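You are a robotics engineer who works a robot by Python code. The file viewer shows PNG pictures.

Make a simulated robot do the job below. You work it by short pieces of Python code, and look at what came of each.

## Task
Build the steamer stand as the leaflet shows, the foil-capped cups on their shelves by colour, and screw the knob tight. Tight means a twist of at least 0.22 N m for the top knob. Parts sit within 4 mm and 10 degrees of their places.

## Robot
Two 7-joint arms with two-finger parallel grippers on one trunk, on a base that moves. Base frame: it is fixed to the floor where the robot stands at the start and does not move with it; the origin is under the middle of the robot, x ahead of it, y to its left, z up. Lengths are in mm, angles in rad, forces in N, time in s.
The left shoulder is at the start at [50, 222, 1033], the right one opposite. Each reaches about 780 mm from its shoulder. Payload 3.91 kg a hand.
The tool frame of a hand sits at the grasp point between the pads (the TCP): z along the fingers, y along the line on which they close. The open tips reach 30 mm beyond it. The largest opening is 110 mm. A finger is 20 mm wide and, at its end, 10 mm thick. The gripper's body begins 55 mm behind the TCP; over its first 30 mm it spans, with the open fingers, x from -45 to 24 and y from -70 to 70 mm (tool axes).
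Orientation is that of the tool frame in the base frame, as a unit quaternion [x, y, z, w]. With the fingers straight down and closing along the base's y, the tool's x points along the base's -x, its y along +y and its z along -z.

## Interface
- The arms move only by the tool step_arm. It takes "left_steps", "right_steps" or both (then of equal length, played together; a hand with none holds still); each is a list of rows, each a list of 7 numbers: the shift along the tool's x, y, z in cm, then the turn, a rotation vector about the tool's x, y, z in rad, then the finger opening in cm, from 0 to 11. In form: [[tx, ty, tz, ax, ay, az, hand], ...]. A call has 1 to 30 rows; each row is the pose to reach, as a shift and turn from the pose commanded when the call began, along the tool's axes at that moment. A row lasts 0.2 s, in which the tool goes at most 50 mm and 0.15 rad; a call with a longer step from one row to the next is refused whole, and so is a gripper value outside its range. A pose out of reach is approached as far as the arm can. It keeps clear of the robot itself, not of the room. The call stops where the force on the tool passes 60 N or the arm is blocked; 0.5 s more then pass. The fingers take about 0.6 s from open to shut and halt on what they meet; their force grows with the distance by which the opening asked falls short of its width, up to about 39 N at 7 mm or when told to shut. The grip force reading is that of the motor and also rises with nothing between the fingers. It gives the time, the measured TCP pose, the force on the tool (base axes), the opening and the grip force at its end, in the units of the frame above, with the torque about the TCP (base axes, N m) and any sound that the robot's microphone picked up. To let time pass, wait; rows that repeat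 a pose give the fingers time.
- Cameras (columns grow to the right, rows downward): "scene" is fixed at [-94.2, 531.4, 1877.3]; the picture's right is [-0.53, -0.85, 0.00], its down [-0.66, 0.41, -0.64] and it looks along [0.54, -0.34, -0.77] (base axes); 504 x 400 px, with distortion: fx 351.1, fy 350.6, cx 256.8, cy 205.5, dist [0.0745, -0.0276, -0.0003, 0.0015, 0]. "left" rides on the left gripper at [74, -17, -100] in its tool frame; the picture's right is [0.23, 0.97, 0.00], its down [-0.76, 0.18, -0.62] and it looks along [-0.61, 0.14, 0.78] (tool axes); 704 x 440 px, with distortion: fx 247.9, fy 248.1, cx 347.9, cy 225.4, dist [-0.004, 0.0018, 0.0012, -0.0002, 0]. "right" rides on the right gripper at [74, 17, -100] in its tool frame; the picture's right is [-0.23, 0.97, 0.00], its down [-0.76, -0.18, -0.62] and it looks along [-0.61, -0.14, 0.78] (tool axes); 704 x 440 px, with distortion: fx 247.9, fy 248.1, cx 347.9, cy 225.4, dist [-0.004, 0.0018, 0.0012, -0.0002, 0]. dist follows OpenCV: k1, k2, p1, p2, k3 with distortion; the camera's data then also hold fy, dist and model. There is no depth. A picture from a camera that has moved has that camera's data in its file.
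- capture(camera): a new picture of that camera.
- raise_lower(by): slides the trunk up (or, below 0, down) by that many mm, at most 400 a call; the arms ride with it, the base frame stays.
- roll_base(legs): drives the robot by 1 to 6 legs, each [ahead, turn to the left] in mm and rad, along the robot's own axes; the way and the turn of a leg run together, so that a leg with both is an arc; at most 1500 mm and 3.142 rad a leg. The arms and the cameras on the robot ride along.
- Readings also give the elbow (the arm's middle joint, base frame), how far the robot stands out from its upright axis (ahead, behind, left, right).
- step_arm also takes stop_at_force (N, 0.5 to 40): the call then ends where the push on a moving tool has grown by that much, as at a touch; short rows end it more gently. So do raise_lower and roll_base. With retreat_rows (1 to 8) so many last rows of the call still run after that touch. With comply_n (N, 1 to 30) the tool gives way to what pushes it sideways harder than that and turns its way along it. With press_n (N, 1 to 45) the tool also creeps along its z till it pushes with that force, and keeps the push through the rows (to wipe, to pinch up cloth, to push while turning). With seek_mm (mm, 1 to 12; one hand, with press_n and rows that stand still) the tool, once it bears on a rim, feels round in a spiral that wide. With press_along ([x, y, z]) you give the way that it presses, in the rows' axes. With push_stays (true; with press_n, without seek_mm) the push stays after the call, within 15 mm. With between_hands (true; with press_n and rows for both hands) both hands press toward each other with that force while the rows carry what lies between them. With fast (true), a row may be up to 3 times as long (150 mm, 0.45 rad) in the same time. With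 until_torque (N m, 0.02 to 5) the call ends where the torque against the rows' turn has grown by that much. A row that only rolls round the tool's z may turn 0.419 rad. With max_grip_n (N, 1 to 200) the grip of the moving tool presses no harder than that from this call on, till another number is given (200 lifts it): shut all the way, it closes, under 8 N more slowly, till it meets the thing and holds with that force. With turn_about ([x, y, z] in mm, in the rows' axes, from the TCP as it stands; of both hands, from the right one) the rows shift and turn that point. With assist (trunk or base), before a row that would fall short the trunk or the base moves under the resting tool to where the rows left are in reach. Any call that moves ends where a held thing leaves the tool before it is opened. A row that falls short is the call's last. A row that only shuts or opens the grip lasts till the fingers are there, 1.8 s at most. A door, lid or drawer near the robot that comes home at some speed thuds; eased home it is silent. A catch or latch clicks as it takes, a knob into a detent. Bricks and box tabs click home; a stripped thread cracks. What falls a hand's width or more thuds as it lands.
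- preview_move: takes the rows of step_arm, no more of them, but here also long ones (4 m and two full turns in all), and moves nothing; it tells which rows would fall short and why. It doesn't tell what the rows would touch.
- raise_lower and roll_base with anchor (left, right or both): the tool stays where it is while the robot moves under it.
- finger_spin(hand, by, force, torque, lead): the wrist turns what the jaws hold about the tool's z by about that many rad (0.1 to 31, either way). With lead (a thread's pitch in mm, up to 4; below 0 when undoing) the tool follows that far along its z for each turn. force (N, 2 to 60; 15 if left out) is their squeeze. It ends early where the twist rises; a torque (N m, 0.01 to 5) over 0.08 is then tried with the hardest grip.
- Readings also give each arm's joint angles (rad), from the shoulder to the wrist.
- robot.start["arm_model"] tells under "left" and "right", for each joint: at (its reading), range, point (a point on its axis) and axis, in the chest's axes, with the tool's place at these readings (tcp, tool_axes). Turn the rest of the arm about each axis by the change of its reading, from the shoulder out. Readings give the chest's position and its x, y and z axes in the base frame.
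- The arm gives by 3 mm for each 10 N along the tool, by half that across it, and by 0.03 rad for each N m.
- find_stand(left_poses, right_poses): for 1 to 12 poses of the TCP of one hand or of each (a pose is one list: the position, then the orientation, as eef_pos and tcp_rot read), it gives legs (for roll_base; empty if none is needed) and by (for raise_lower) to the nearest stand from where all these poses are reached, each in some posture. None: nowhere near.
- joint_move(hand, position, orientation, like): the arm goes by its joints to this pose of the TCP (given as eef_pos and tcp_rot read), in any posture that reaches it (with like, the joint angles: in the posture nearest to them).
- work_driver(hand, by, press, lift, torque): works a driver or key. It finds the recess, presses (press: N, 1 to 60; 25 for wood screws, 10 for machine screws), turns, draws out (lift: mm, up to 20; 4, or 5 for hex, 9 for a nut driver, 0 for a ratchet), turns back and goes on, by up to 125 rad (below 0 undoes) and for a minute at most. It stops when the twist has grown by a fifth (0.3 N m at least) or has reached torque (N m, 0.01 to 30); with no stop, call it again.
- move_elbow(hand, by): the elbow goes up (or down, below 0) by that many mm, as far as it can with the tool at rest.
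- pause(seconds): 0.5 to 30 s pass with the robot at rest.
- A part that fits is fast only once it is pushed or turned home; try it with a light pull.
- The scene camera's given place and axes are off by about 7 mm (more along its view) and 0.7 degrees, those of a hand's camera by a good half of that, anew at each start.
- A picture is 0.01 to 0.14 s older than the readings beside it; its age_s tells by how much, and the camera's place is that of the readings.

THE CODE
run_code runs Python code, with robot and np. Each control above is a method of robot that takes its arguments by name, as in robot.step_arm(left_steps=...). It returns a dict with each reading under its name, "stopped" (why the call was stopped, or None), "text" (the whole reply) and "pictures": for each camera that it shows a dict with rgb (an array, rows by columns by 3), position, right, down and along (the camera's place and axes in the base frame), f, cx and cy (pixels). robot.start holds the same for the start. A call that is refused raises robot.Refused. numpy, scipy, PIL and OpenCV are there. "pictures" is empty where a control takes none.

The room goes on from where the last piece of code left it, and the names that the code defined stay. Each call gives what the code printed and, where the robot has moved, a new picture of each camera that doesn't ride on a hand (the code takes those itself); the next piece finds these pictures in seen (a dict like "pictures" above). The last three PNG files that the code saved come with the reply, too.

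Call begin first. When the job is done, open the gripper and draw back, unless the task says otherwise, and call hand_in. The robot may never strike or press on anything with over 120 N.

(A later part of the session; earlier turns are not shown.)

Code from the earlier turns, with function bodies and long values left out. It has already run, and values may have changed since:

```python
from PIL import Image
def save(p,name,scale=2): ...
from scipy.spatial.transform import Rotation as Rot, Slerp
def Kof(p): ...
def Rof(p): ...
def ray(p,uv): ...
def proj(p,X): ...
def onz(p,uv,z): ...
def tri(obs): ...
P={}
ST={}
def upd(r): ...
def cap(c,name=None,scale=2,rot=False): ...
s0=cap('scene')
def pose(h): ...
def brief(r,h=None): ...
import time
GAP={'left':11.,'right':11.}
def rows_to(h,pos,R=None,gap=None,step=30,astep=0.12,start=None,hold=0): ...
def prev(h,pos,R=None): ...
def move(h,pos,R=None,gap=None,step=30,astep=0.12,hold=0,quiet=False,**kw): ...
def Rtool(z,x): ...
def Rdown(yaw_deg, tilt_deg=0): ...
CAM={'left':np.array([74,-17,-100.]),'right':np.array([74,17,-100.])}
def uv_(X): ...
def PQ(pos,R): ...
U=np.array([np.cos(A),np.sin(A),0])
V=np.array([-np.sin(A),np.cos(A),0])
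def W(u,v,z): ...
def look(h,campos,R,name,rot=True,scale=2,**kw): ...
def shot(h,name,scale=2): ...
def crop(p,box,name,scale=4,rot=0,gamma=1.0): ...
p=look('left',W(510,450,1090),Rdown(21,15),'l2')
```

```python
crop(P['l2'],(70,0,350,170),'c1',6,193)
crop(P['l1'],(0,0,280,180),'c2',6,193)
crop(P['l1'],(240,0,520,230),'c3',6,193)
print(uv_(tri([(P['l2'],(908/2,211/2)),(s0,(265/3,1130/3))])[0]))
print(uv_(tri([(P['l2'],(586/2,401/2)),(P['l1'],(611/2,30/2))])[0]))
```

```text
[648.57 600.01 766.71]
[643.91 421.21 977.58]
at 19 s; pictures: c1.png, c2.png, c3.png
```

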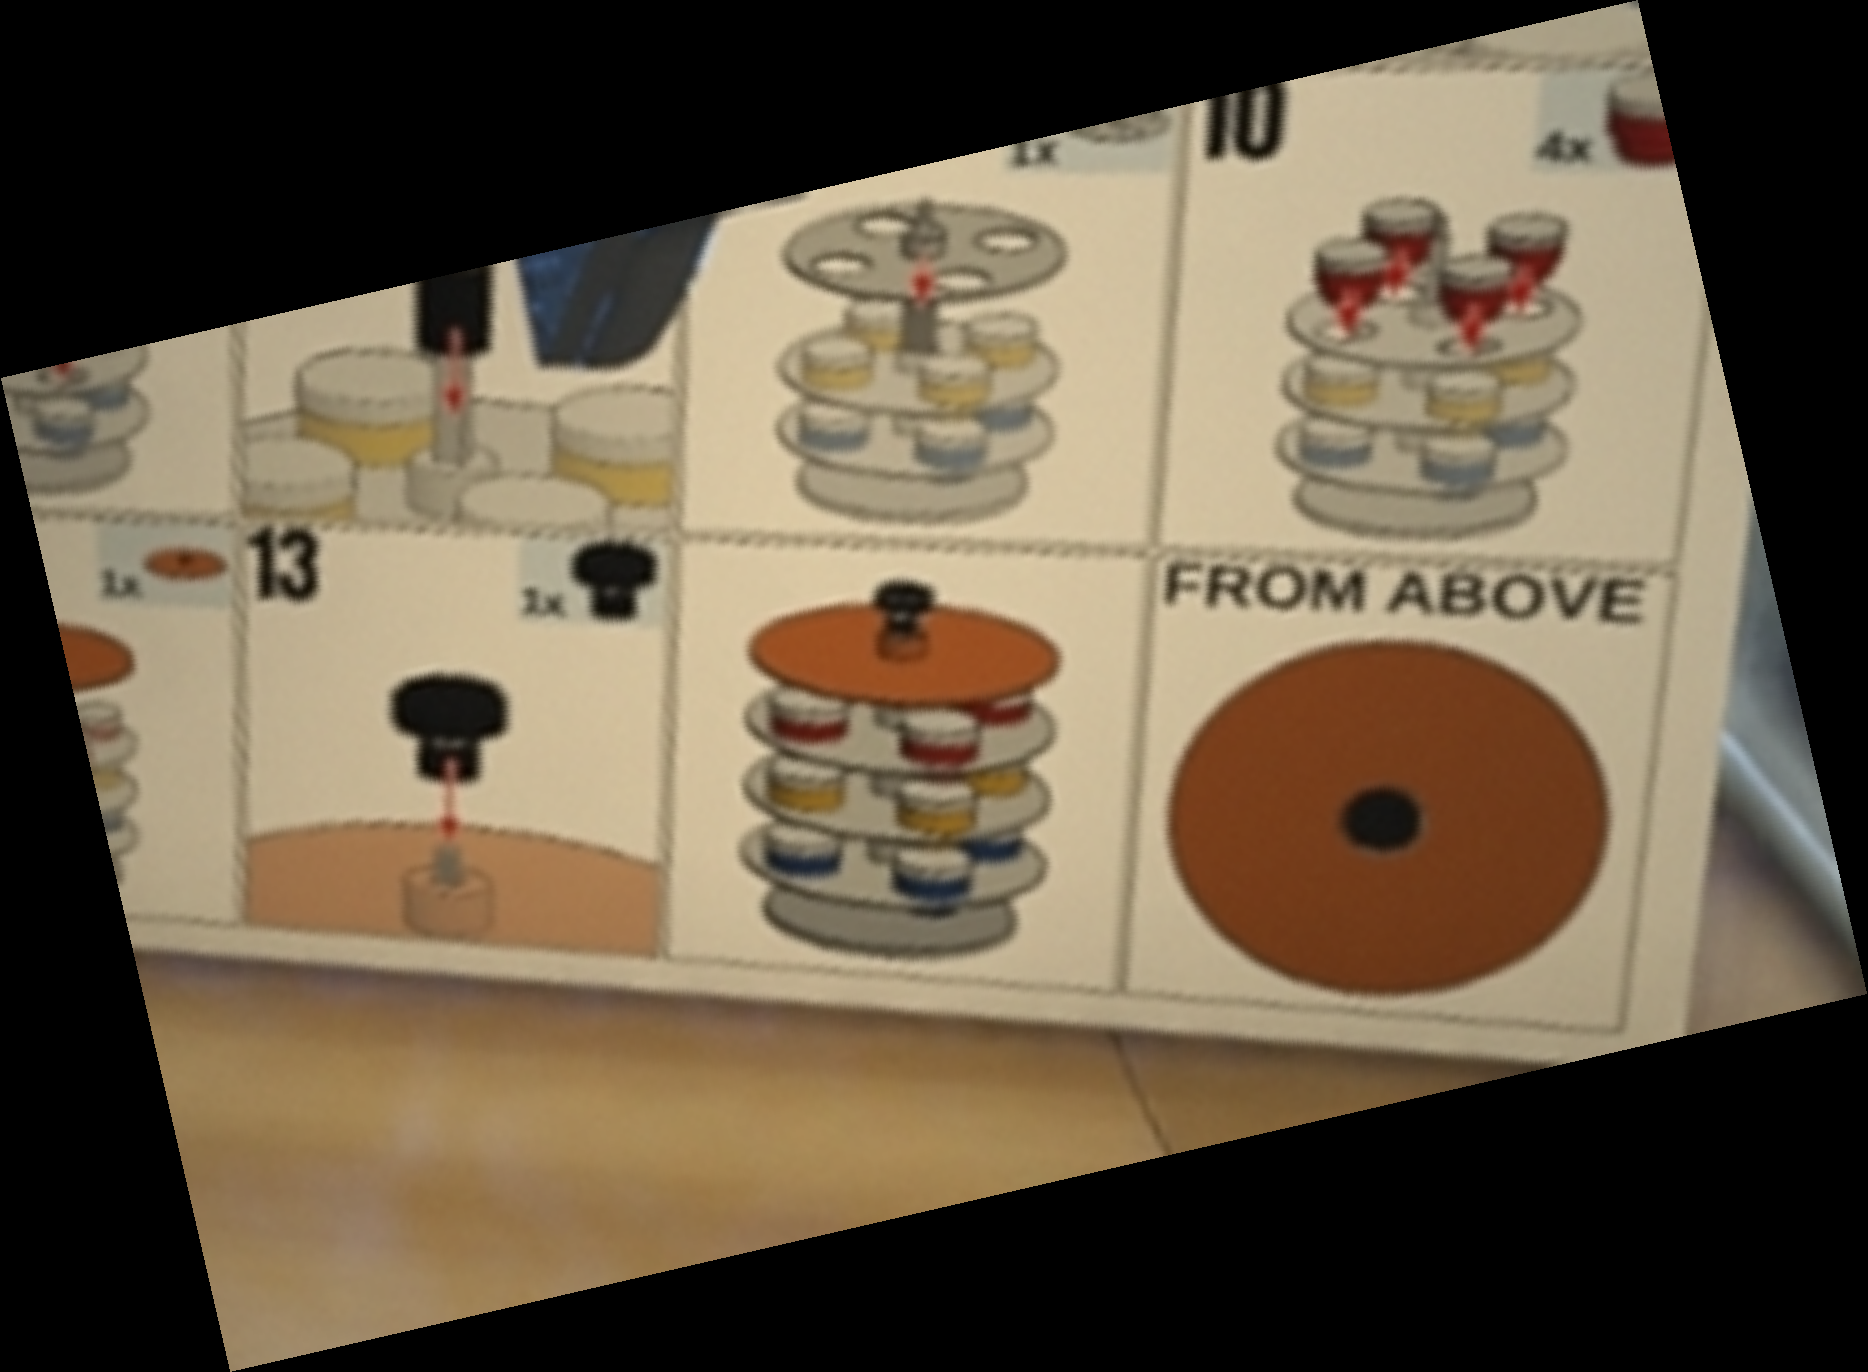

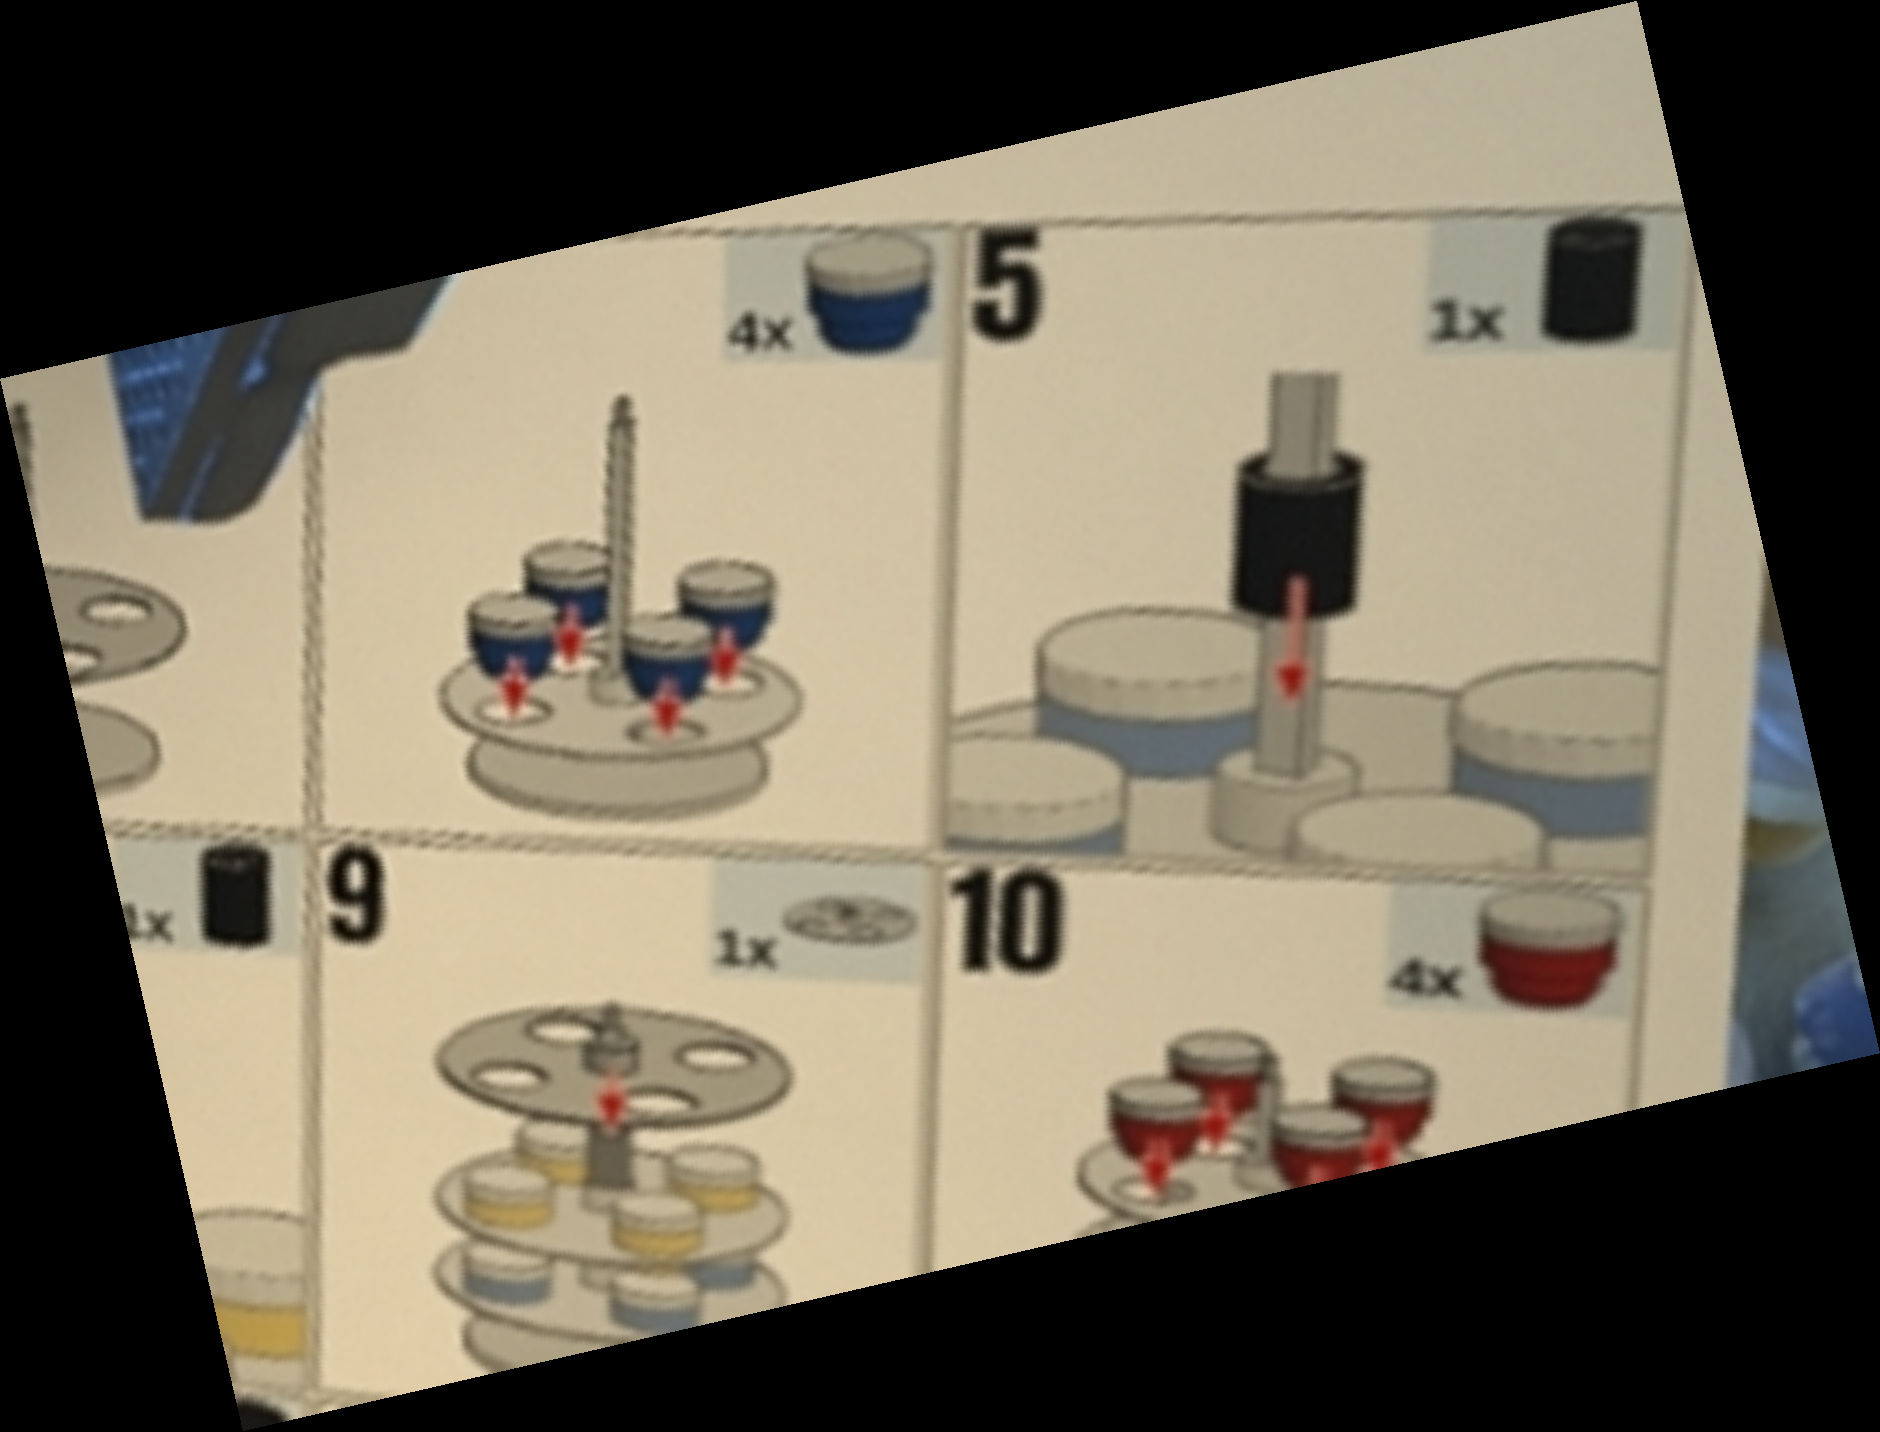

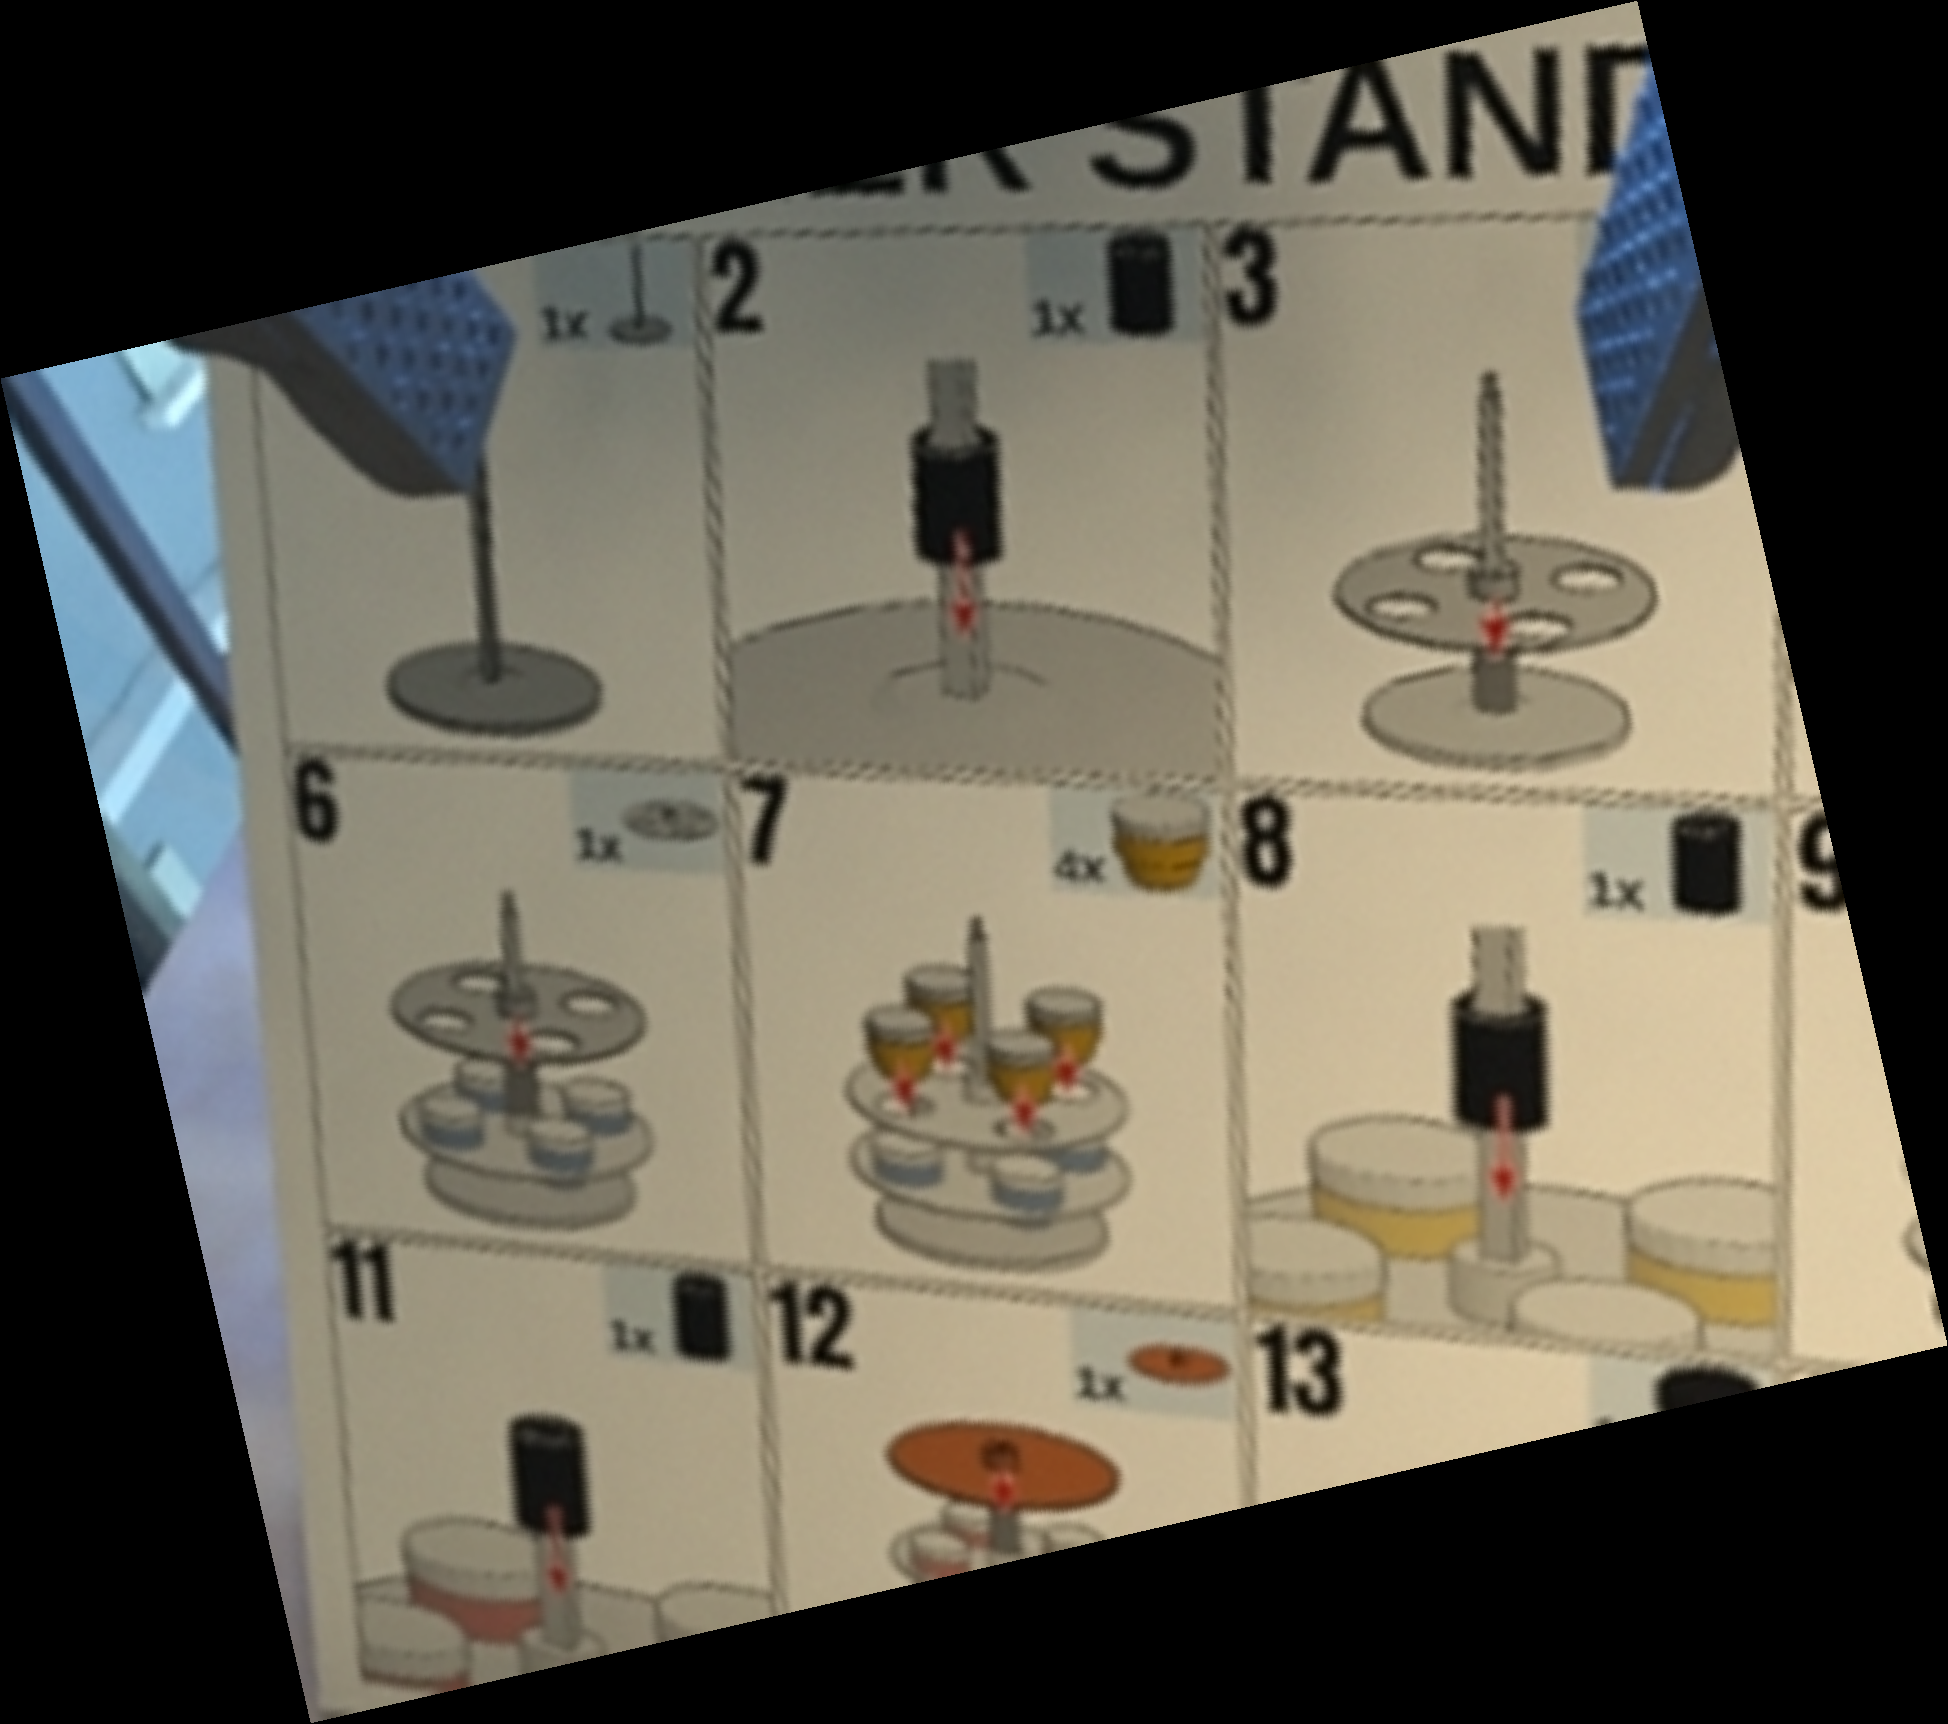

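```python
move('left',W(480,500,1120),Rdown(21,0))
p=look('right',W(470,-20,1120),Rdown(21,0),'r1')
p=look('right',W(620,-40,1060),Rdown(21,10),'r2')
print(ST['right_joint angles'],ST['right_elbow'])
```

```text
left t 20.7 pos [270.4, 642.5, 1122.6] q [-0.181, 0.984, 0.0, 0.001] F [0.3, -0.4, 0.0] T [0.03, 0.01, 0.02] gap 109.9 gf 0.1
  > left joints allow a turn about the tool's z of: [0.524, -5.76]
[ 544.  -37. 1020.] every row is in reach
right t 23.5 pos [521.8, 160.0, 1024.3] q [-0.18, 0.984, -0.001, 0.001] F [0.8, 0.4, 0.2] T [-0.01, -0.01, -0.04] gap 110.2 gf 0.1
  > right joints allow a turn about the tool's z of: [5.236, -0.698]
[710.24 -57.   974.37] every row is in reach
right t 25.2 pos [680.8, 201.7, 972.6] q [-0.185, 0.979, 0.018, 0.084] F [0.9, -0.1, 0.0] T [0.03, 0.0, -0.02] gap 110.2 gf 0.1
  > right joints allow a turn about the tool's z of: [5.585, -0.349]
[1.531, 0.634, -1.51, 1.126, -1.689, 1.436, -2.66] [448.0, -14.1, 1155.3]
at 25 s; pictures: scene, r1.png, r2.png
```

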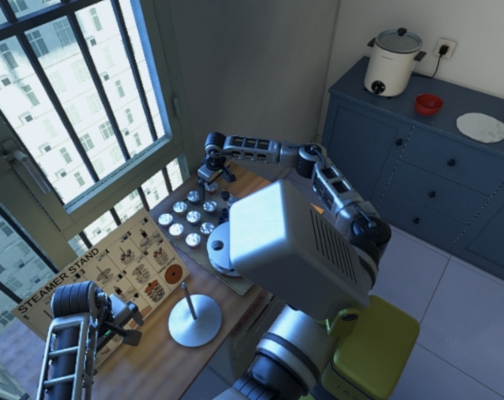

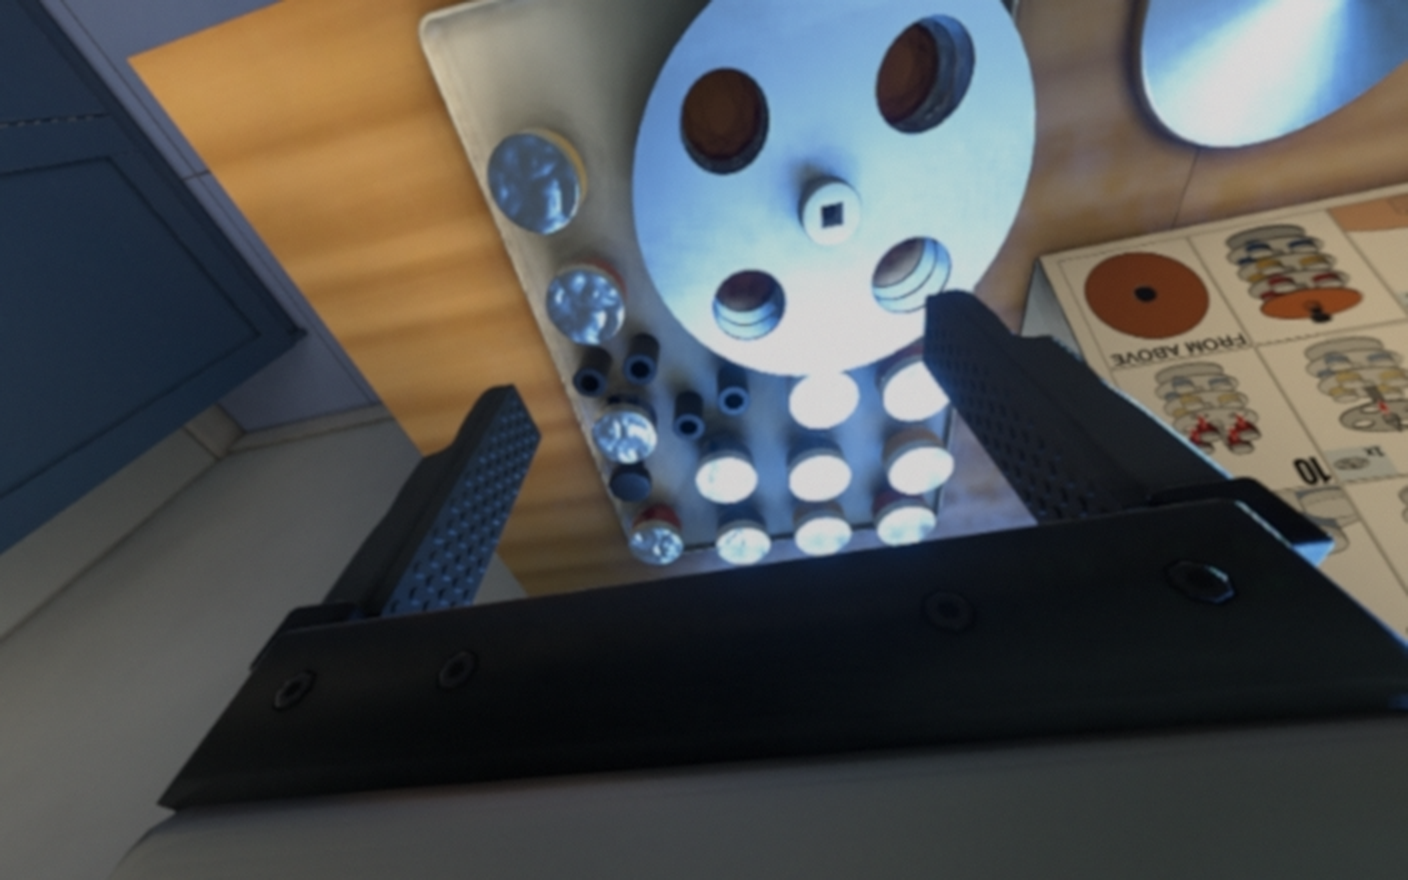

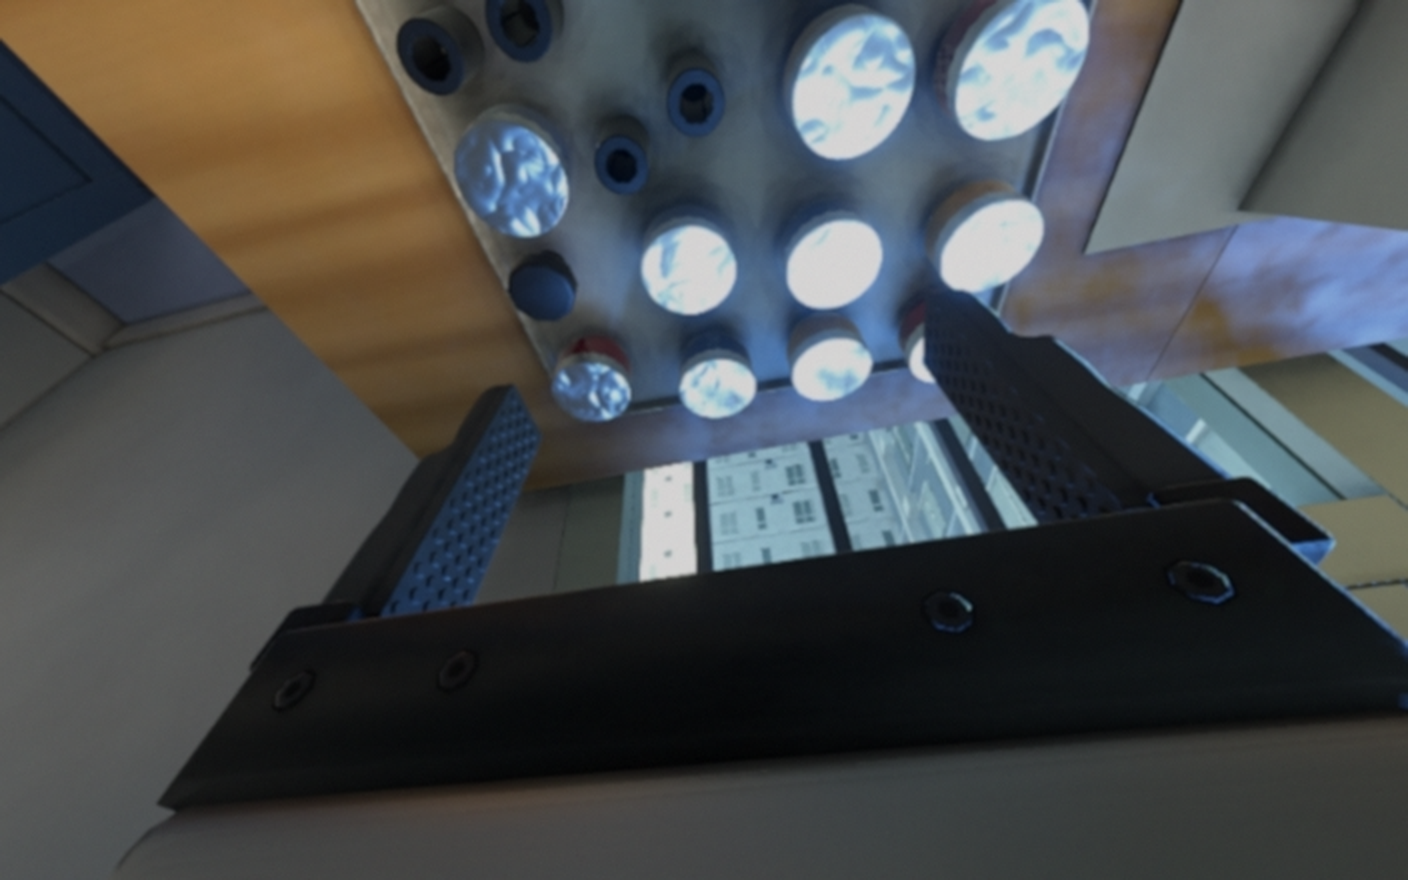

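```python
r1,r2=P['r1'],P['r2']
pairs={'sp1':((591,382),(430,57)),'sp2':((639,368),(519,22)),'sp3':((688,426),(620,165)),'sp4':((733,400),(695,102)),
'c3':((624,436),(513,178)),'c4':((657,545),(591,390)),'c5':((726,479),(689,269)),'c6':((743,545),(717,388)),'c7':((823,399),(853,86)),'c8':((819,478),(834,263)),'c9':((823,536),(832,367)),'c11':((920,467),(991,244)),'knob':((629,483),(542,291))}
for k,(a,b) in pairs.items():
    X,e=tri([(r1,np.array(a)/2),(r2,np.array(b)/2)]);print(k,uv_(X),e)
X,e=tri([(r1,(831/2,214/2)),(s0,(708/3,722/3))]);print('hub',uv_(X),e)
for nm in ['l1','l2','r1','r2']:
    print(nm,P[nm]['position'],P[nm]['age_s'])
pp,RR=pose('right');print(RR.inv().apply(r2['position']-pp))

AM=robot.start['arm_model']
def fk(h,q,links=False):
    m=AM[h];R=np.eye(3);t=np.zeros(3);pts=[];axs=[]
    for i in range(7):
        a=np.array(m['axis'][i]);a=a/np.linalg.norm(a);c=np.array(m['point'][i])
        pts.append(R@c+t);axs.append(R@a)
        Ri=Rot.from_rotvec(a*(q[i]-m['at'][i])).as_matrix()
        t=t+R@(c-Ri@c);R=R@Ri
    tcp=R@np.array(m['tcp'])+t;Rt=R@np.array(m['tool_axes']).T
    return (tcp,Rt,np.array(pts),np.array(axs)) if links else (tcp,Rt)
def chest(): return np.array(ST['chest position']),np.array(ST['chest axes']).T
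c,Rc=chest()
for h in ['left','right']:
    t,Rt=fk(h,ST[h+'_joint angles']);print(h,Rc@t+c,pose(h)[0],np.degrees((Rot.from_matrix(Rc@Rt)*pose(h)[1].inv()).magnitude()))
```

```text
sp1 [ 638.6  -143.06  801.64] [1.3, 1.3]
sp2 [ 637.03 -104.56  798.31] [0.6, 0.6]
sp3 [695.18 -81.91 800.7 ] [1.0, 1.0]
sp4 [678.76 -41.89 801.16] [0.8, 0.8]
c3 [ 685.9  -130.66  810.8 ] [0.1, 0.1]
c4 [ 809.36 -139.76  817.87] [1.1, 1.1]
c5 [749.02 -61.63 810.81] [0.7, 0.7]
c6 [834.34 -62.46 811.58] [1.0, 1.0]
c7 [686.07  23.96 811.84] [1.0, 1.0]
c8 [763.75  14.63 812.63] [1.0, 1.0]
c9 [832.01  11.68 816.76] [1.3, 1.3]
c11 [777.49  99.72 805.4 ] [0.8, 0.8]
knob [ 751.85 -150.93  790.5 ] [0.6, 0.6]
hub [555.53  32.89 863.66] [11.4, 11.4]
l1 [ 404.8  615.9 1121. ] 0.041
l2 [ 316.   601.  1089.7] 0.028
r1 [ 446.4  149.7 1124.4] 0.029
r2 [ 592.1  184.1 1059.9] 0.018
[  72.76   16.38 -101.18]
left [ 271.49  641.81 1121.89] [ 270.7  642.8 1122.3] 0.1595301361274449
right [682.36 202.58 972.73] [680.8 201.7 972.6] 0.19440130392257957
at 25 s; pictures: none, as the robot has not moved
```

```python
from scipy.optimize import least_squares
for z in [840,850]:
    c=onz(r1,(831/2,214/2),z+15);print('hub',uv_(c))
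    for uv in [(724,120),(926,72),(749,304),(911,275),(633,190),(1036,110),(820,377)]:
        X=onz(r1,np.array(uv)/2,z);print(z,uv_(X),np.linalg.norm((X-c)[:2]))
LO={h:np.array(AM[h]['range'])[:,0] for h in AM};HI={h:np.array(AM[h]['range'])[:,1] for h in AM}
def ik(h,pos,R,q0,ch=None,it=60,center=0.02):
    c,Rc=chest() if ch is None else ch
    pt=Rc.T@(np.array(pos)-c);Rt=Rc.T@R.as_matrix()
    q=np.clip(np.array(q0,float),LO[h]+1e-3,HI[h]-1e-3);mid=(LO[h]+HI[h])/2;rng=(HI[h]-LO[h])/2
    for k in range(it):
        t,Rr,pts,axs=fk(h,q,True)
        e=np.r_[(pt-t)/300,Rot.from_matrix(Rt@Rr.T).as_rotvec()]
        J=np.vstack([np.cross(axs,t-pts).T/300,axs.T])
        x=(q-mid)/rng
        w=1/(1+30*x**8)
        Jp=(J*w).T@np.linalg.inv((J*w)@J.T+1e-4*np.eye(6))
        g=-center*rng*x**7*10 if k<it-10 else 0*x
        dq=Jp@e+(np.eye(7)-Jp@J)@g
        dq*=min(1,0.3/max(1e-9,np.abs(dq).max()))
        q=np.clip(q+dq,LO[h],HI[h])
    t,Rr,pts,axs=fk(h,q,True)
    err=np.linalg.norm(pt-t)+300*Rot.from_matrix(Rt@Rr.T).magnitude()
    return q,err,min((q-LO[h]).min(),(HI[h]-q).min()),Rc@pts[3]+c
rng_=np.random.default_rng(0)
SEED={'right':[[1.531,0.634,-1.51,1.126,-1.689,1.436,-2.0],[1.5,0.8,-1.5,1.8,-1.3,1.3,0],[1.5,0.8,-1.5,1.8,-1.3,1.3,2],[0.8,0.6,-0.8,1.8,1.3,-1.3,0]],
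      'left':[[0.49,1.944,0.201,2.224,-0.841,1.876,-2.429],[1.5,0.8,-1.5,1.8,-1.3,1.3,0],[1.5,0.8,-1.5,1.8,-1.3,1.3,2],[1.5,0.8,-1.5,1.8,-1.3,1.3,-2]]}
def bestik(h,pos,R,ch=None):
    best=None
    for s in SEED[h]:
        o=ik(h,pos,R,s,ch,it=40)
        if o[1]<2 and (best is None or o[2]>best[2]): best=o
    return best
def stand(u,v,hd,z): return W(u,v,z),Rot.from_euler('z',21+hd,degrees=True).as_matrix()
t0=time.time()
tests={'cupFL':(W(850,95,815),Rdown(21+10,25)),'cupFR':(W(812,-140,815),Rdown(21-10,25)),'cupN':(W(510,-130,815),Rdown(21,25)),
'stack0':(W(550,20,840),Rdown(21,45)),'stack45':(W(550,20,840),Rdown(66,45)),
'rodhi45':(W(500,290,1050),Rdown(66,45)),'rodlo45':(W(500,290,830),Rdown(66,45)),'rodhi70':(W(505,290,1050),Rdown(91,45)),'rodlo70':(W(505,290,830),Rdown(91,45)),
'holeFR':(W(560,250,860),Rdown(111,25)),'holeNL':(W(460,350,860),Rdown(21,25)),'holeFL':(W(560,350,860),Rdown(-69,25)),'holeFL2':(W(560,350,860),Rdown(201,25))}
for st in [(170,210,0,1033),(170,210,0,1130),(170,260,0,1080)]:
    print(st)
    for k,(pp,RR) in tests.items():
        o=bestik('right',pp,RR,stand(*st))
        print('  ',k,None if o is None else (o[0],round(o[2],2),uv_(o[3])))
print(time.time()-t0)
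```

```text
hub [546.5   31.15 855.  ]
840 [496.53 -13.08 840.  ] 66.73280807436684
840 [499.79  80.31 840.  ] 67.80799834595182
840 [589.71 -16.73 840.  ] 64.49939000129679
840 [594.03  76.39 840.  ] 65.61471203049365
840 [515.4  -64.92 840.  ] 100.9808022617517
840 [526.72 131.78 840.  ] 102.54938531732925
840 [649.42  20.3  840.  ] 103.4929431217464
hub [543.68  29.25 865.  ]
850 [495.62 -13.33 850.  ] 64.20814450305917
850 [498.76  76.78 850.  ] 65.39427360484198
850 [585.52 -16.85 850.  ] 62.2568822447357
850 [589.69  72.99 850.  ] 63.484858802134006
850 [513.81 -63.34 850.  ] 97.28862387704467
850 [524.74 126.43 850.  ] 99.01365372611465
850 [643.13  18.87 850.  ] 99.99163531723667
(170, 210, 0, 1033)
   cupFL (array([ 1.33,  0.16, -1.12,  0.74,  0.96, -1.25,  0.35]), np.float64(0.56), array([510.25, -42.1 , 970.97]))
   cupFR (array([ 1.23,  0.68, -1.06,  1.05,  1.  , -1.29,  0.47]), np.float64(0.72), array([ 451.64, -186.17,  961.82]))
   cupN (array([ 1.08,  1.68, -1.31,  2.42, -2.04,  1.08, -2.27]), np.float64(0.1), array([ 211.26, -310.19, 1043.53]))
   stack0 None
   stack45 (array([ 1.8 ,  1.4 , -2.07,  2.4 , -2.03,  0.6 , -2.75]), np.float64(0.12), array([ 289.22, -302.3 , 1039.31]))
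   rodhi45 (array([ 2.12,  0.32, -1.45,  2.14, -1.7 ,  1.18, -1.92]), np.float64(0.37), array([ 465.07,  -87.39, 1185.56]))
   rodlo45 (array([ 1.67,  0.21, -1.92,  2.26, -2.54,  1.14, -1.55]), np.float64(0.25), array([ 514.18,  -56.23, 1055.52]))
   rodhi70 (array([ 1.73,  0.38, -1.17,  2.07,  1.53, -1.22,  0.57]), np.float64(0.44), array([ 498.6 , -104.8 , 1085.89]))
   rodlo70 (array([ 1.57,  0.42, -1.83,  2.19, -2.31,  0.75, -2.26]), np.float64(0.33), array([ 500.02, -114.91, 1027.85]))
   holeFR (array([ 1.43,  0.4 , -1.42,  1.85,  1.54, -1.27, -0.15]), np.float64(0.67), array([ 499.37, -110.43,  997.06]))
   holeNL (array([ 1.78, -0.29, -1.68,  1.8 ,  1.35, -1.57,  2.1 ]), np.float64(0.11), array([ 493.99,   91.2 , 1089.78]))
   holeFL None
   holeFL2 (array([ 1.62, -0.32, -1.68,  0.8 ,  2.09, -1.71, -2.01]), np.float64(0.08), array([ 496.03,  100.24, 1045.38]))
(170, 210, 0, 1130)
   cupFL (array([ 1.19,  0.06, -1.07,  0.51,  0.87, -1.04,  0.25]), np.float64(0.46), array([ 500.85,  -11.99, 1029.46]))
   cupFR (array([ 1.  ,  0.56, -0.84,  0.9 ,  0.8 , -1.15,  0.38]), np.float64(0.85), array([ 446.24, -157.7 , 1001.02]))
   cupN (array([ 0.86,  1.55, -1.46,  2.28, -2.42,  0.88, -2.08]), np.float64(0.23), array([ 242.17, -309.25, 1113.93]))
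   stack0 (array([ 0.22,  0.87, -0.82,  2.39,  0.05, -1.4 ,  1.11]), np.float64(0.12), array([ 277.41, -230.39,  934.85]))
   stack45 (array([ 1.22,  1.31, -1.83,  2.25, -2.48,  0.45, -2.55]), np.float64(0.26), array([ 308.87, -294.43, 1092.08]))
   rodhi45 (array([ 1.99,  0.28, -1.67,  2.27, -2.05,  1.1 , -1.7 ]), np.float64(0.24), array([ 487.  ,  -74.51, 1247.55]))
   rodlo45 (array([ 0.5 ,  0.28, -1.26,  2.11,  0.12, -1.31,  0.65]), np.float64(0.4), array([363.76, -77.04, 876.79]))
   rodhi70 (array([ 2.11,  0.41, -1.86,  2.2 , -1.76,  0.59, -2.33]), np.float64(0.31), array([ 464.09, -112.13, 1269.35]))
   rodlo70 (array([ 0.56,  0.37, -1.16,  2.04,  0.61, -1.09,  0.1 ]), np.float64(0.47), array([ 376.97, -103.87,  893.47]))
   holeFR (array([ 1.13,  0.39, -1.38,  1.79,  1.27, -1.24, -0.24]), np.float64(0.72), array([ 477.44, -106.29, 1012.27]))
   holeNL (array([ 1.37, -0.28, -1.78,  1.74,  0.97, -1.66,  2.06]), np.float64(0.12), array([ 494.7 ,   88.03, 1070.99]))
   holeFL None
   holeFL2 (array([ 1.38, -0.35, -1.65,  0.71,  1.84, -1.64, -2.08]), np.float64(0.05), array([ 487.01,  109.2 , 1075.65]))
(170, 260, 0, 1080)
   cupFL (array([ 1.21,  0.23, -1.01,  0.74,  0.89, -1.18,  0.24]), np.float64(0.64), array([498.55, -14.83, 987.11]))
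   cupFR (array([ 1.1 ,  0.66, -0.86,  0.89,  0.91, -1.21,  0.27]), np.float64(0.8), array([ 444.3 , -131.57,  980.06]))
   cupN (array([ 0.33,  1.8 , -0.85,  2.27, -2.11,  0.72, -2.29]), np.float64(0.25), array([ 215.22, -255.51, 1134.19]))
   stack0 (array([ 0.59,  1.25, -1.05,  2.5 , -2.83,  1.27, -1.83]), np.float64(0.01), array([ 289.68, -239.07,  993.54]))
   stack45 (array([-0.04,  0.3 ,  0.32,  2.28, -2.19,  1.69,  2.55]), np.float64(0.23), array([228.07, -55.75, 796.85]))
   rodhi45 (array([ 2.03,  0.5 , -1.53,  2.34, -1.83,  1.14, -1.89]), np.float64(0.17), array([ 461.66,  -87.55, 1201.97]))
   rodlo45 (array([ 0.73,  0.48, -1.32,  2.33,  0.32, -1.36,  0.81]), np.float64(0.19), array([406.83, -81.2 , 880.2 ]))
   rodhi70 (array([ 1.84,  0.63, -1.43,  2.25, -1.57,  0.96, -2.62]), np.float64(0.27), array([ 461.58, -122.84, 1149.41]))
   rodlo70 (array([ 1.4 ,  0.61, -1.85,  2.23, -2.43,  0.7 , -2.41]), np.float64(0.28), array([ 469.93, -117.19, 1030.03]))
   holeFR (array([ 1.27,  0.56, -1.38,  1.92,  1.44, -1.26, -0.26]), np.float64(0.59), array([ 471.55, -103.81, 1004.78]))
   holeNL (array([ 1.68, -0.16, -1.8 ,  1.98,  1.21, -1.55,  2.18]), np.float64(0.24), array([ 509.59,  103.61, 1108.21]))
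   holeFL (array([ 1.66, -0.35, -1.87,  1.09, -1.42,  1.75, -0.17]), np.float64(0.05), array([ 492.69,  157.39, 1098.01]))
   holeFL2 (array([ 1.55, -0.12, -1.72,  1.06,  2.03, -1.61, -1.98]), np.float64(0.28), array([ 512.86,   93.82, 1070.96]))
4.835726261138916
at 25 s; pictures: none, as the robot has not moved
```

```python
def box_pts(x,y,z,s=10):
    g=[np.linspace(a,b,max(2,int(np.ceil((b-a)/s))+1)) for a,b in (x,y,z)]
    Q=np.array(np.meshgrid(*g,indexing='ij')).reshape(3,-1).T
    m=np.zeros(len(Q),bool)
    for i,(a,b) in enumerate((x,y,z)): m|=np.isclose(Q[:,i],a)|np.isclose(Q[:,i],b)
    return Q[m]
def hand_pts(h,gap=110,fingers=True):
    c=CAM[h]
    L=[box_pts((-45,24),(-70,70),(-85,-55)),box_pts((-45,45),(-55,55),(-230,-85),15),box_pts((c[0]-25,c[0]+22),(c[1]-25,c[1]+25),(c[2]-30,c[2]+15))]
    if fingers:
        for s in (-1,1):
            a,b=sorted((s*gap/2,s*(gap/2+10)));L.append(box_pts((-10,10),(a,b),(0,30),5))
            a,b=sorted((s*gap/2,s*(gap/2+18)));L.append(box_pts((-10,10),(a,b),(-55,0),6))
    return np.vstack(L)
OBS={'rod':(W(511,300,0)[:2],8,760,1020),'base':(W(511,300,0)[:2],90,760,785),'stack':(W(546,31,0)[:2],103,760,865)}
def d_cyl(Q,c,r,z0,z1):
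    dr=np.linalg.norm(Q[:,:2]-c,axis=1)-r;dz=np.maximum(z0-Q[:,2],Q[:,2]-z1)
    return np.where((dr>0)&(dz>0),np.hypot(dr,dz),np.maximum(dr,dz))
def d_leaf(Q):
    q=np.c_[Q@U,Q@V,Q[:,2]];a=np.array([645,765.]);b=np.array([805,1012.])
    t=np.clip(((q[:,[0,2]]-a)@(b-a))/((b-a)@(b-a)),0,1);d=np.linalg.norm(q[:,[0,2]]-a-t[:,None]*(b-a),axis=1)
    dv=np.maximum(0,np.maximum(175-q[:,1],q[:,1]-605));return np.hypot(d,dv)
def clear(h,pos,R,gap=110,skip=(),fingers=True):
    Q=R.apply(hand_pts(h,gap,fingers))+pos
    d={k:d_cyl(Q,*v).min() for k,v in OBS.items() if k not in skip};d['leaf']=d_leaf(Q).min();d['table']=Q[:,2].min()-768
    return d
def pathclear(h,pos,R,gap=None,skip=(),start=None,n=12):
    p0,R0=pose(h) if start is None else start;rv=(R0.inv()*R).as_rotvec();best={}
    for s in np.linspace(0,1,n):
        d=clear(h,p0+(np.array(pos)-p0)*s,R0*Rot.from_rotvec(rv*s),GAP[h]*10 if gap is None else gap,skip)
        for k in d: best[k]=min(best.get(k,1e9),d[k])
    k=min(best,key=best.get);return k,round(float(best[k]),1)
def smove(h,pos,R=None,margin=15,skip=(),**kw):
    R=pose(h)[1] if R is None else R
    k,d=pathclear(h,pos,R,skip=skip)
    if d<margin: raise RuntimeError(f'too close to {k}: {d}')
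    t=prev(h,pos,R)
    if 'every row' not in t: raise RuntimeError(t)
    return move(h,pos,R,**kw)
CAL={'left':[],'right':[]}
def calshot(h):
    r=robot.pause(seconds=0.5);upd(r)
    p=cap(h);p['tcp']=pose(h);p['hand']=h;CAL[h].append(p);return p
def aim(h,campos,target,yaw,row=125):
    # tool orientation with given yaw whose camera sees target near the given picture row
    best=None
    for t in np.arange(-40,70,2.):
        R=Rdown(yaw,t);d=R.inv().apply(np.array(target)-campos)
        s=1 if h=='right' else -1
        dn=np.array([-0.76,-0.18*s,-0.62]);al=np.array([-0.61,-0.14*s,0.78])
        if d@al<=0: continue
        e=abs(225+248*(d@dn)/(d@al)-row)
        if best is None or e<best[0]: best=(e,R,t)
    return best[1]
def montage(ps,name,cols=3,h=300):
    ims=[p['rgb'][:h] for p in ps]
    while len(ims)%cols: ims.append(np.zeros_like(ims[0]))
    Image.fromarray(np.vstack([np.hstack(ims[i:i+cols]) for i in range(0,len(ims),cols)])).save(name+'.png')
smove('left',W(400,620,1130),Rdown(21,0),quiet=True)
smove('right',W(500,0,1120),Rdown(21,0),quiet=True)
brief(robot.roll_base(legs=[[50,0]]));print(uv_(chest()[0]),ST['robot x, y, heading'])
T=W(700,300,850)
for cu,cv_,cz,yaw in [(520,150,1120,61),(480,250,1180,31),(600,100,1080,101),(640,60,1020,111),(560,300,1170,11),(620,250,1180,51),(450,100,1060,66),(700,120,1150,131)]:
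    cp=W(cu,cv_,cz);R=aim('right',cp,T,yaw)
    try:
        smove('right',cp-R.apply(CAM['right']),R,margin=25,quiet=True);calshot('right');print('ok',cu,cv_,cz,yaw,ST['right_joint angles'])
    except RuntimeError as e: print(cu,cv_,cz,yaw,e)
montage(CAL['right'],'m')
```

```text
left t 31.4 pos [151.6, 721.6, 1129.3] q [-0.181, 0.983, 0.0, 0.0] F [-0.7, -0.4, -0.2] T [0.03, 0.05, -0.01] gap 109.9 gf 0.1
right t 31.4 pos [466.2, 180.3, 1119.7] q [-0.184, 0.983, -0.003, -0.001] F [-0.6, 0.3, 0.0] T [0.01, -0.01, 0.01] gap 110.2 gf 0.0
STOPPED stopped in leg 1: the robot was blocked (the scanner: something stands in the base's way); the commanded pose is now the measured one
  > stops so far: 1
  > stopped in leg 1: the robot was blocked (the scanner: something stands in the base's way); the commanded pose is now the measured one
[ 114.9   212.54 1160.6 ] [34.0, 242.1, 0.357]
ok 520 150 1120 61 [1.686, 0.389, -1.489, 1.625, -1.677, 1.332, -2.588]
ok 480 250 1180 31 [1.845, 0.136, -1.48, 1.489, -1.6, 1.597, -1.967]
600 100 1080 101 right hand would fall short: row 4, 5 (row 4: joint 7 at its end (1 is at the shoulder); short by 12.0 mm and 0.14 rad; another posture of the arm reaches the last pose; with assist the robot looks for a place from which the rows are in reach)
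640 60 1020 111 right hand would fall short: row 4, 5 (row 4: joint 7 at its end (1 is at the shoulder); short by 33.0 mm and 0.297 rad; another posture of the arm reaches the last pose; with assist the robot looks for a place from which the rows are in reach)
ok 560 300 1170 11 [1.778, -0.117, -1.518, 0.88, -1.522, 1.681, -1.981]
620 250 1180 51 right hand would fall short: row 3 (row 3: joint 2 at its end (1 is at the shoulder); short by 18.0 mm and 0.244 rad; no clear posture reaches the last pose from here; it does with the base 100.0 mm ahead and 0.0 to the left; it does with the tool turned by [0.401, -0.332, 0.0] rad about the base axes; with assist the robot looks for a place from which the rows are in reach)
ok 450 100 1060 66 [1.609, 0.724, -1.552, 2.149, -1.974, 1.049, -2.389]
700 120 1150 131 right hand would fall short: row 2, 3, 4, 5 (row 2: joint 7 at its end (1 is at the shoulder); short by 16.0 mm and 0.14 rad; another posture of the arm reaches the last pose; with assist the robot looks for a place from which the rows are in reach)
at 42 s; pictures: scene
```

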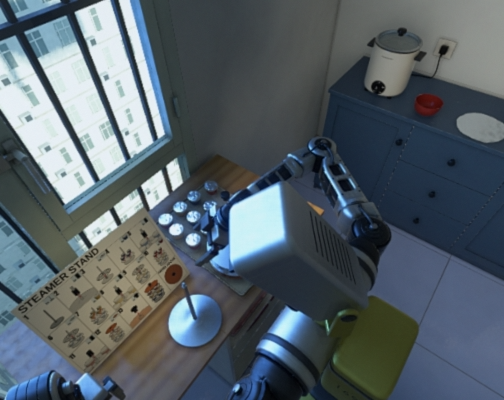

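View /workdir/runs/start0/m.png

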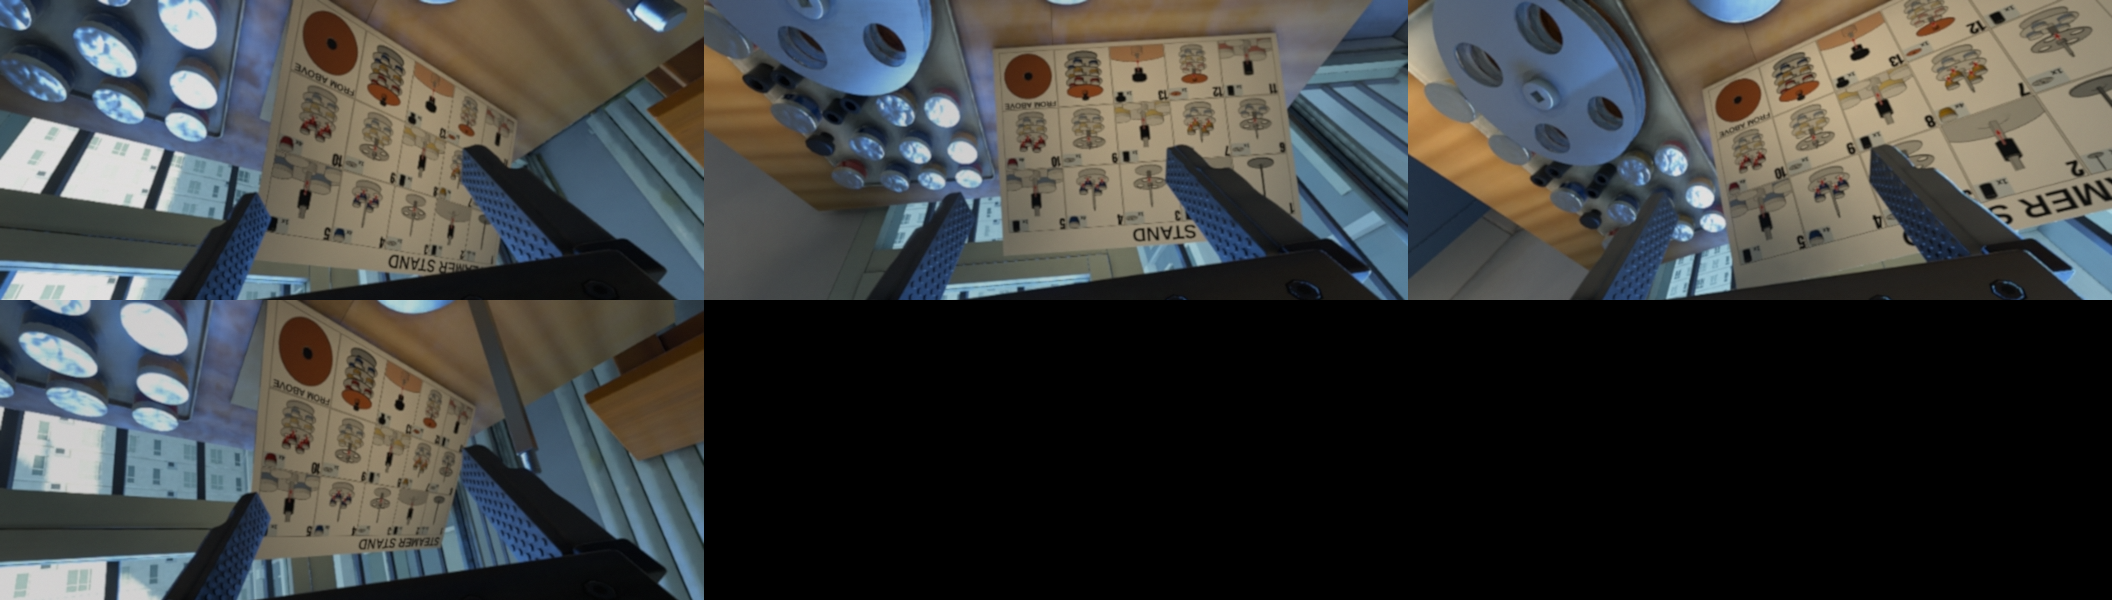

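```python
smove('right',W(400,-60,1170),Rdown(66,25),quiet=True)
o=ik('right',*pose('right'),[1.6,0.6,-1.3,2.0,1.5,-1.2,0.5]);print(o,ST['right_joint angles'])
pp,RR=pose('right')
brief(robot.joint_move(hand='right',position=list(pp),orientation=list(RR.as_quat()),like=[float(x) for x in o[0]]),'right');print(ST['right_joint angles'],uv_(np.array(ST['right_elbow'])))
```

```text
(array([ 2.21,  1.51, -1.42,  2.29,  2.12, -1.67,  0.14]), np.float64(3.4541171004415107e-13), np.float64(0.2197664206201999), array([ 286.96, -217.48, 1184.5 ])) [1.983, 1.503, -1.185, 2.293, -1.031, 1.684, -2.991]
right t 49.2 pos [397.5, 87.2, 1169.3] q [-0.534, 0.816, 0.118, 0.184] F [0.7, -0.9, -0.7] T [0.0, 0.03, 0.02] gap 110.2 gf 0.1
  > stops so far: 1
[1.848, 1.508, -1.059, 2.3, 2.098, -1.681, 0.145] [ 192.84 -306.03 1183.  ]
at 49 s; pictures: scene
```

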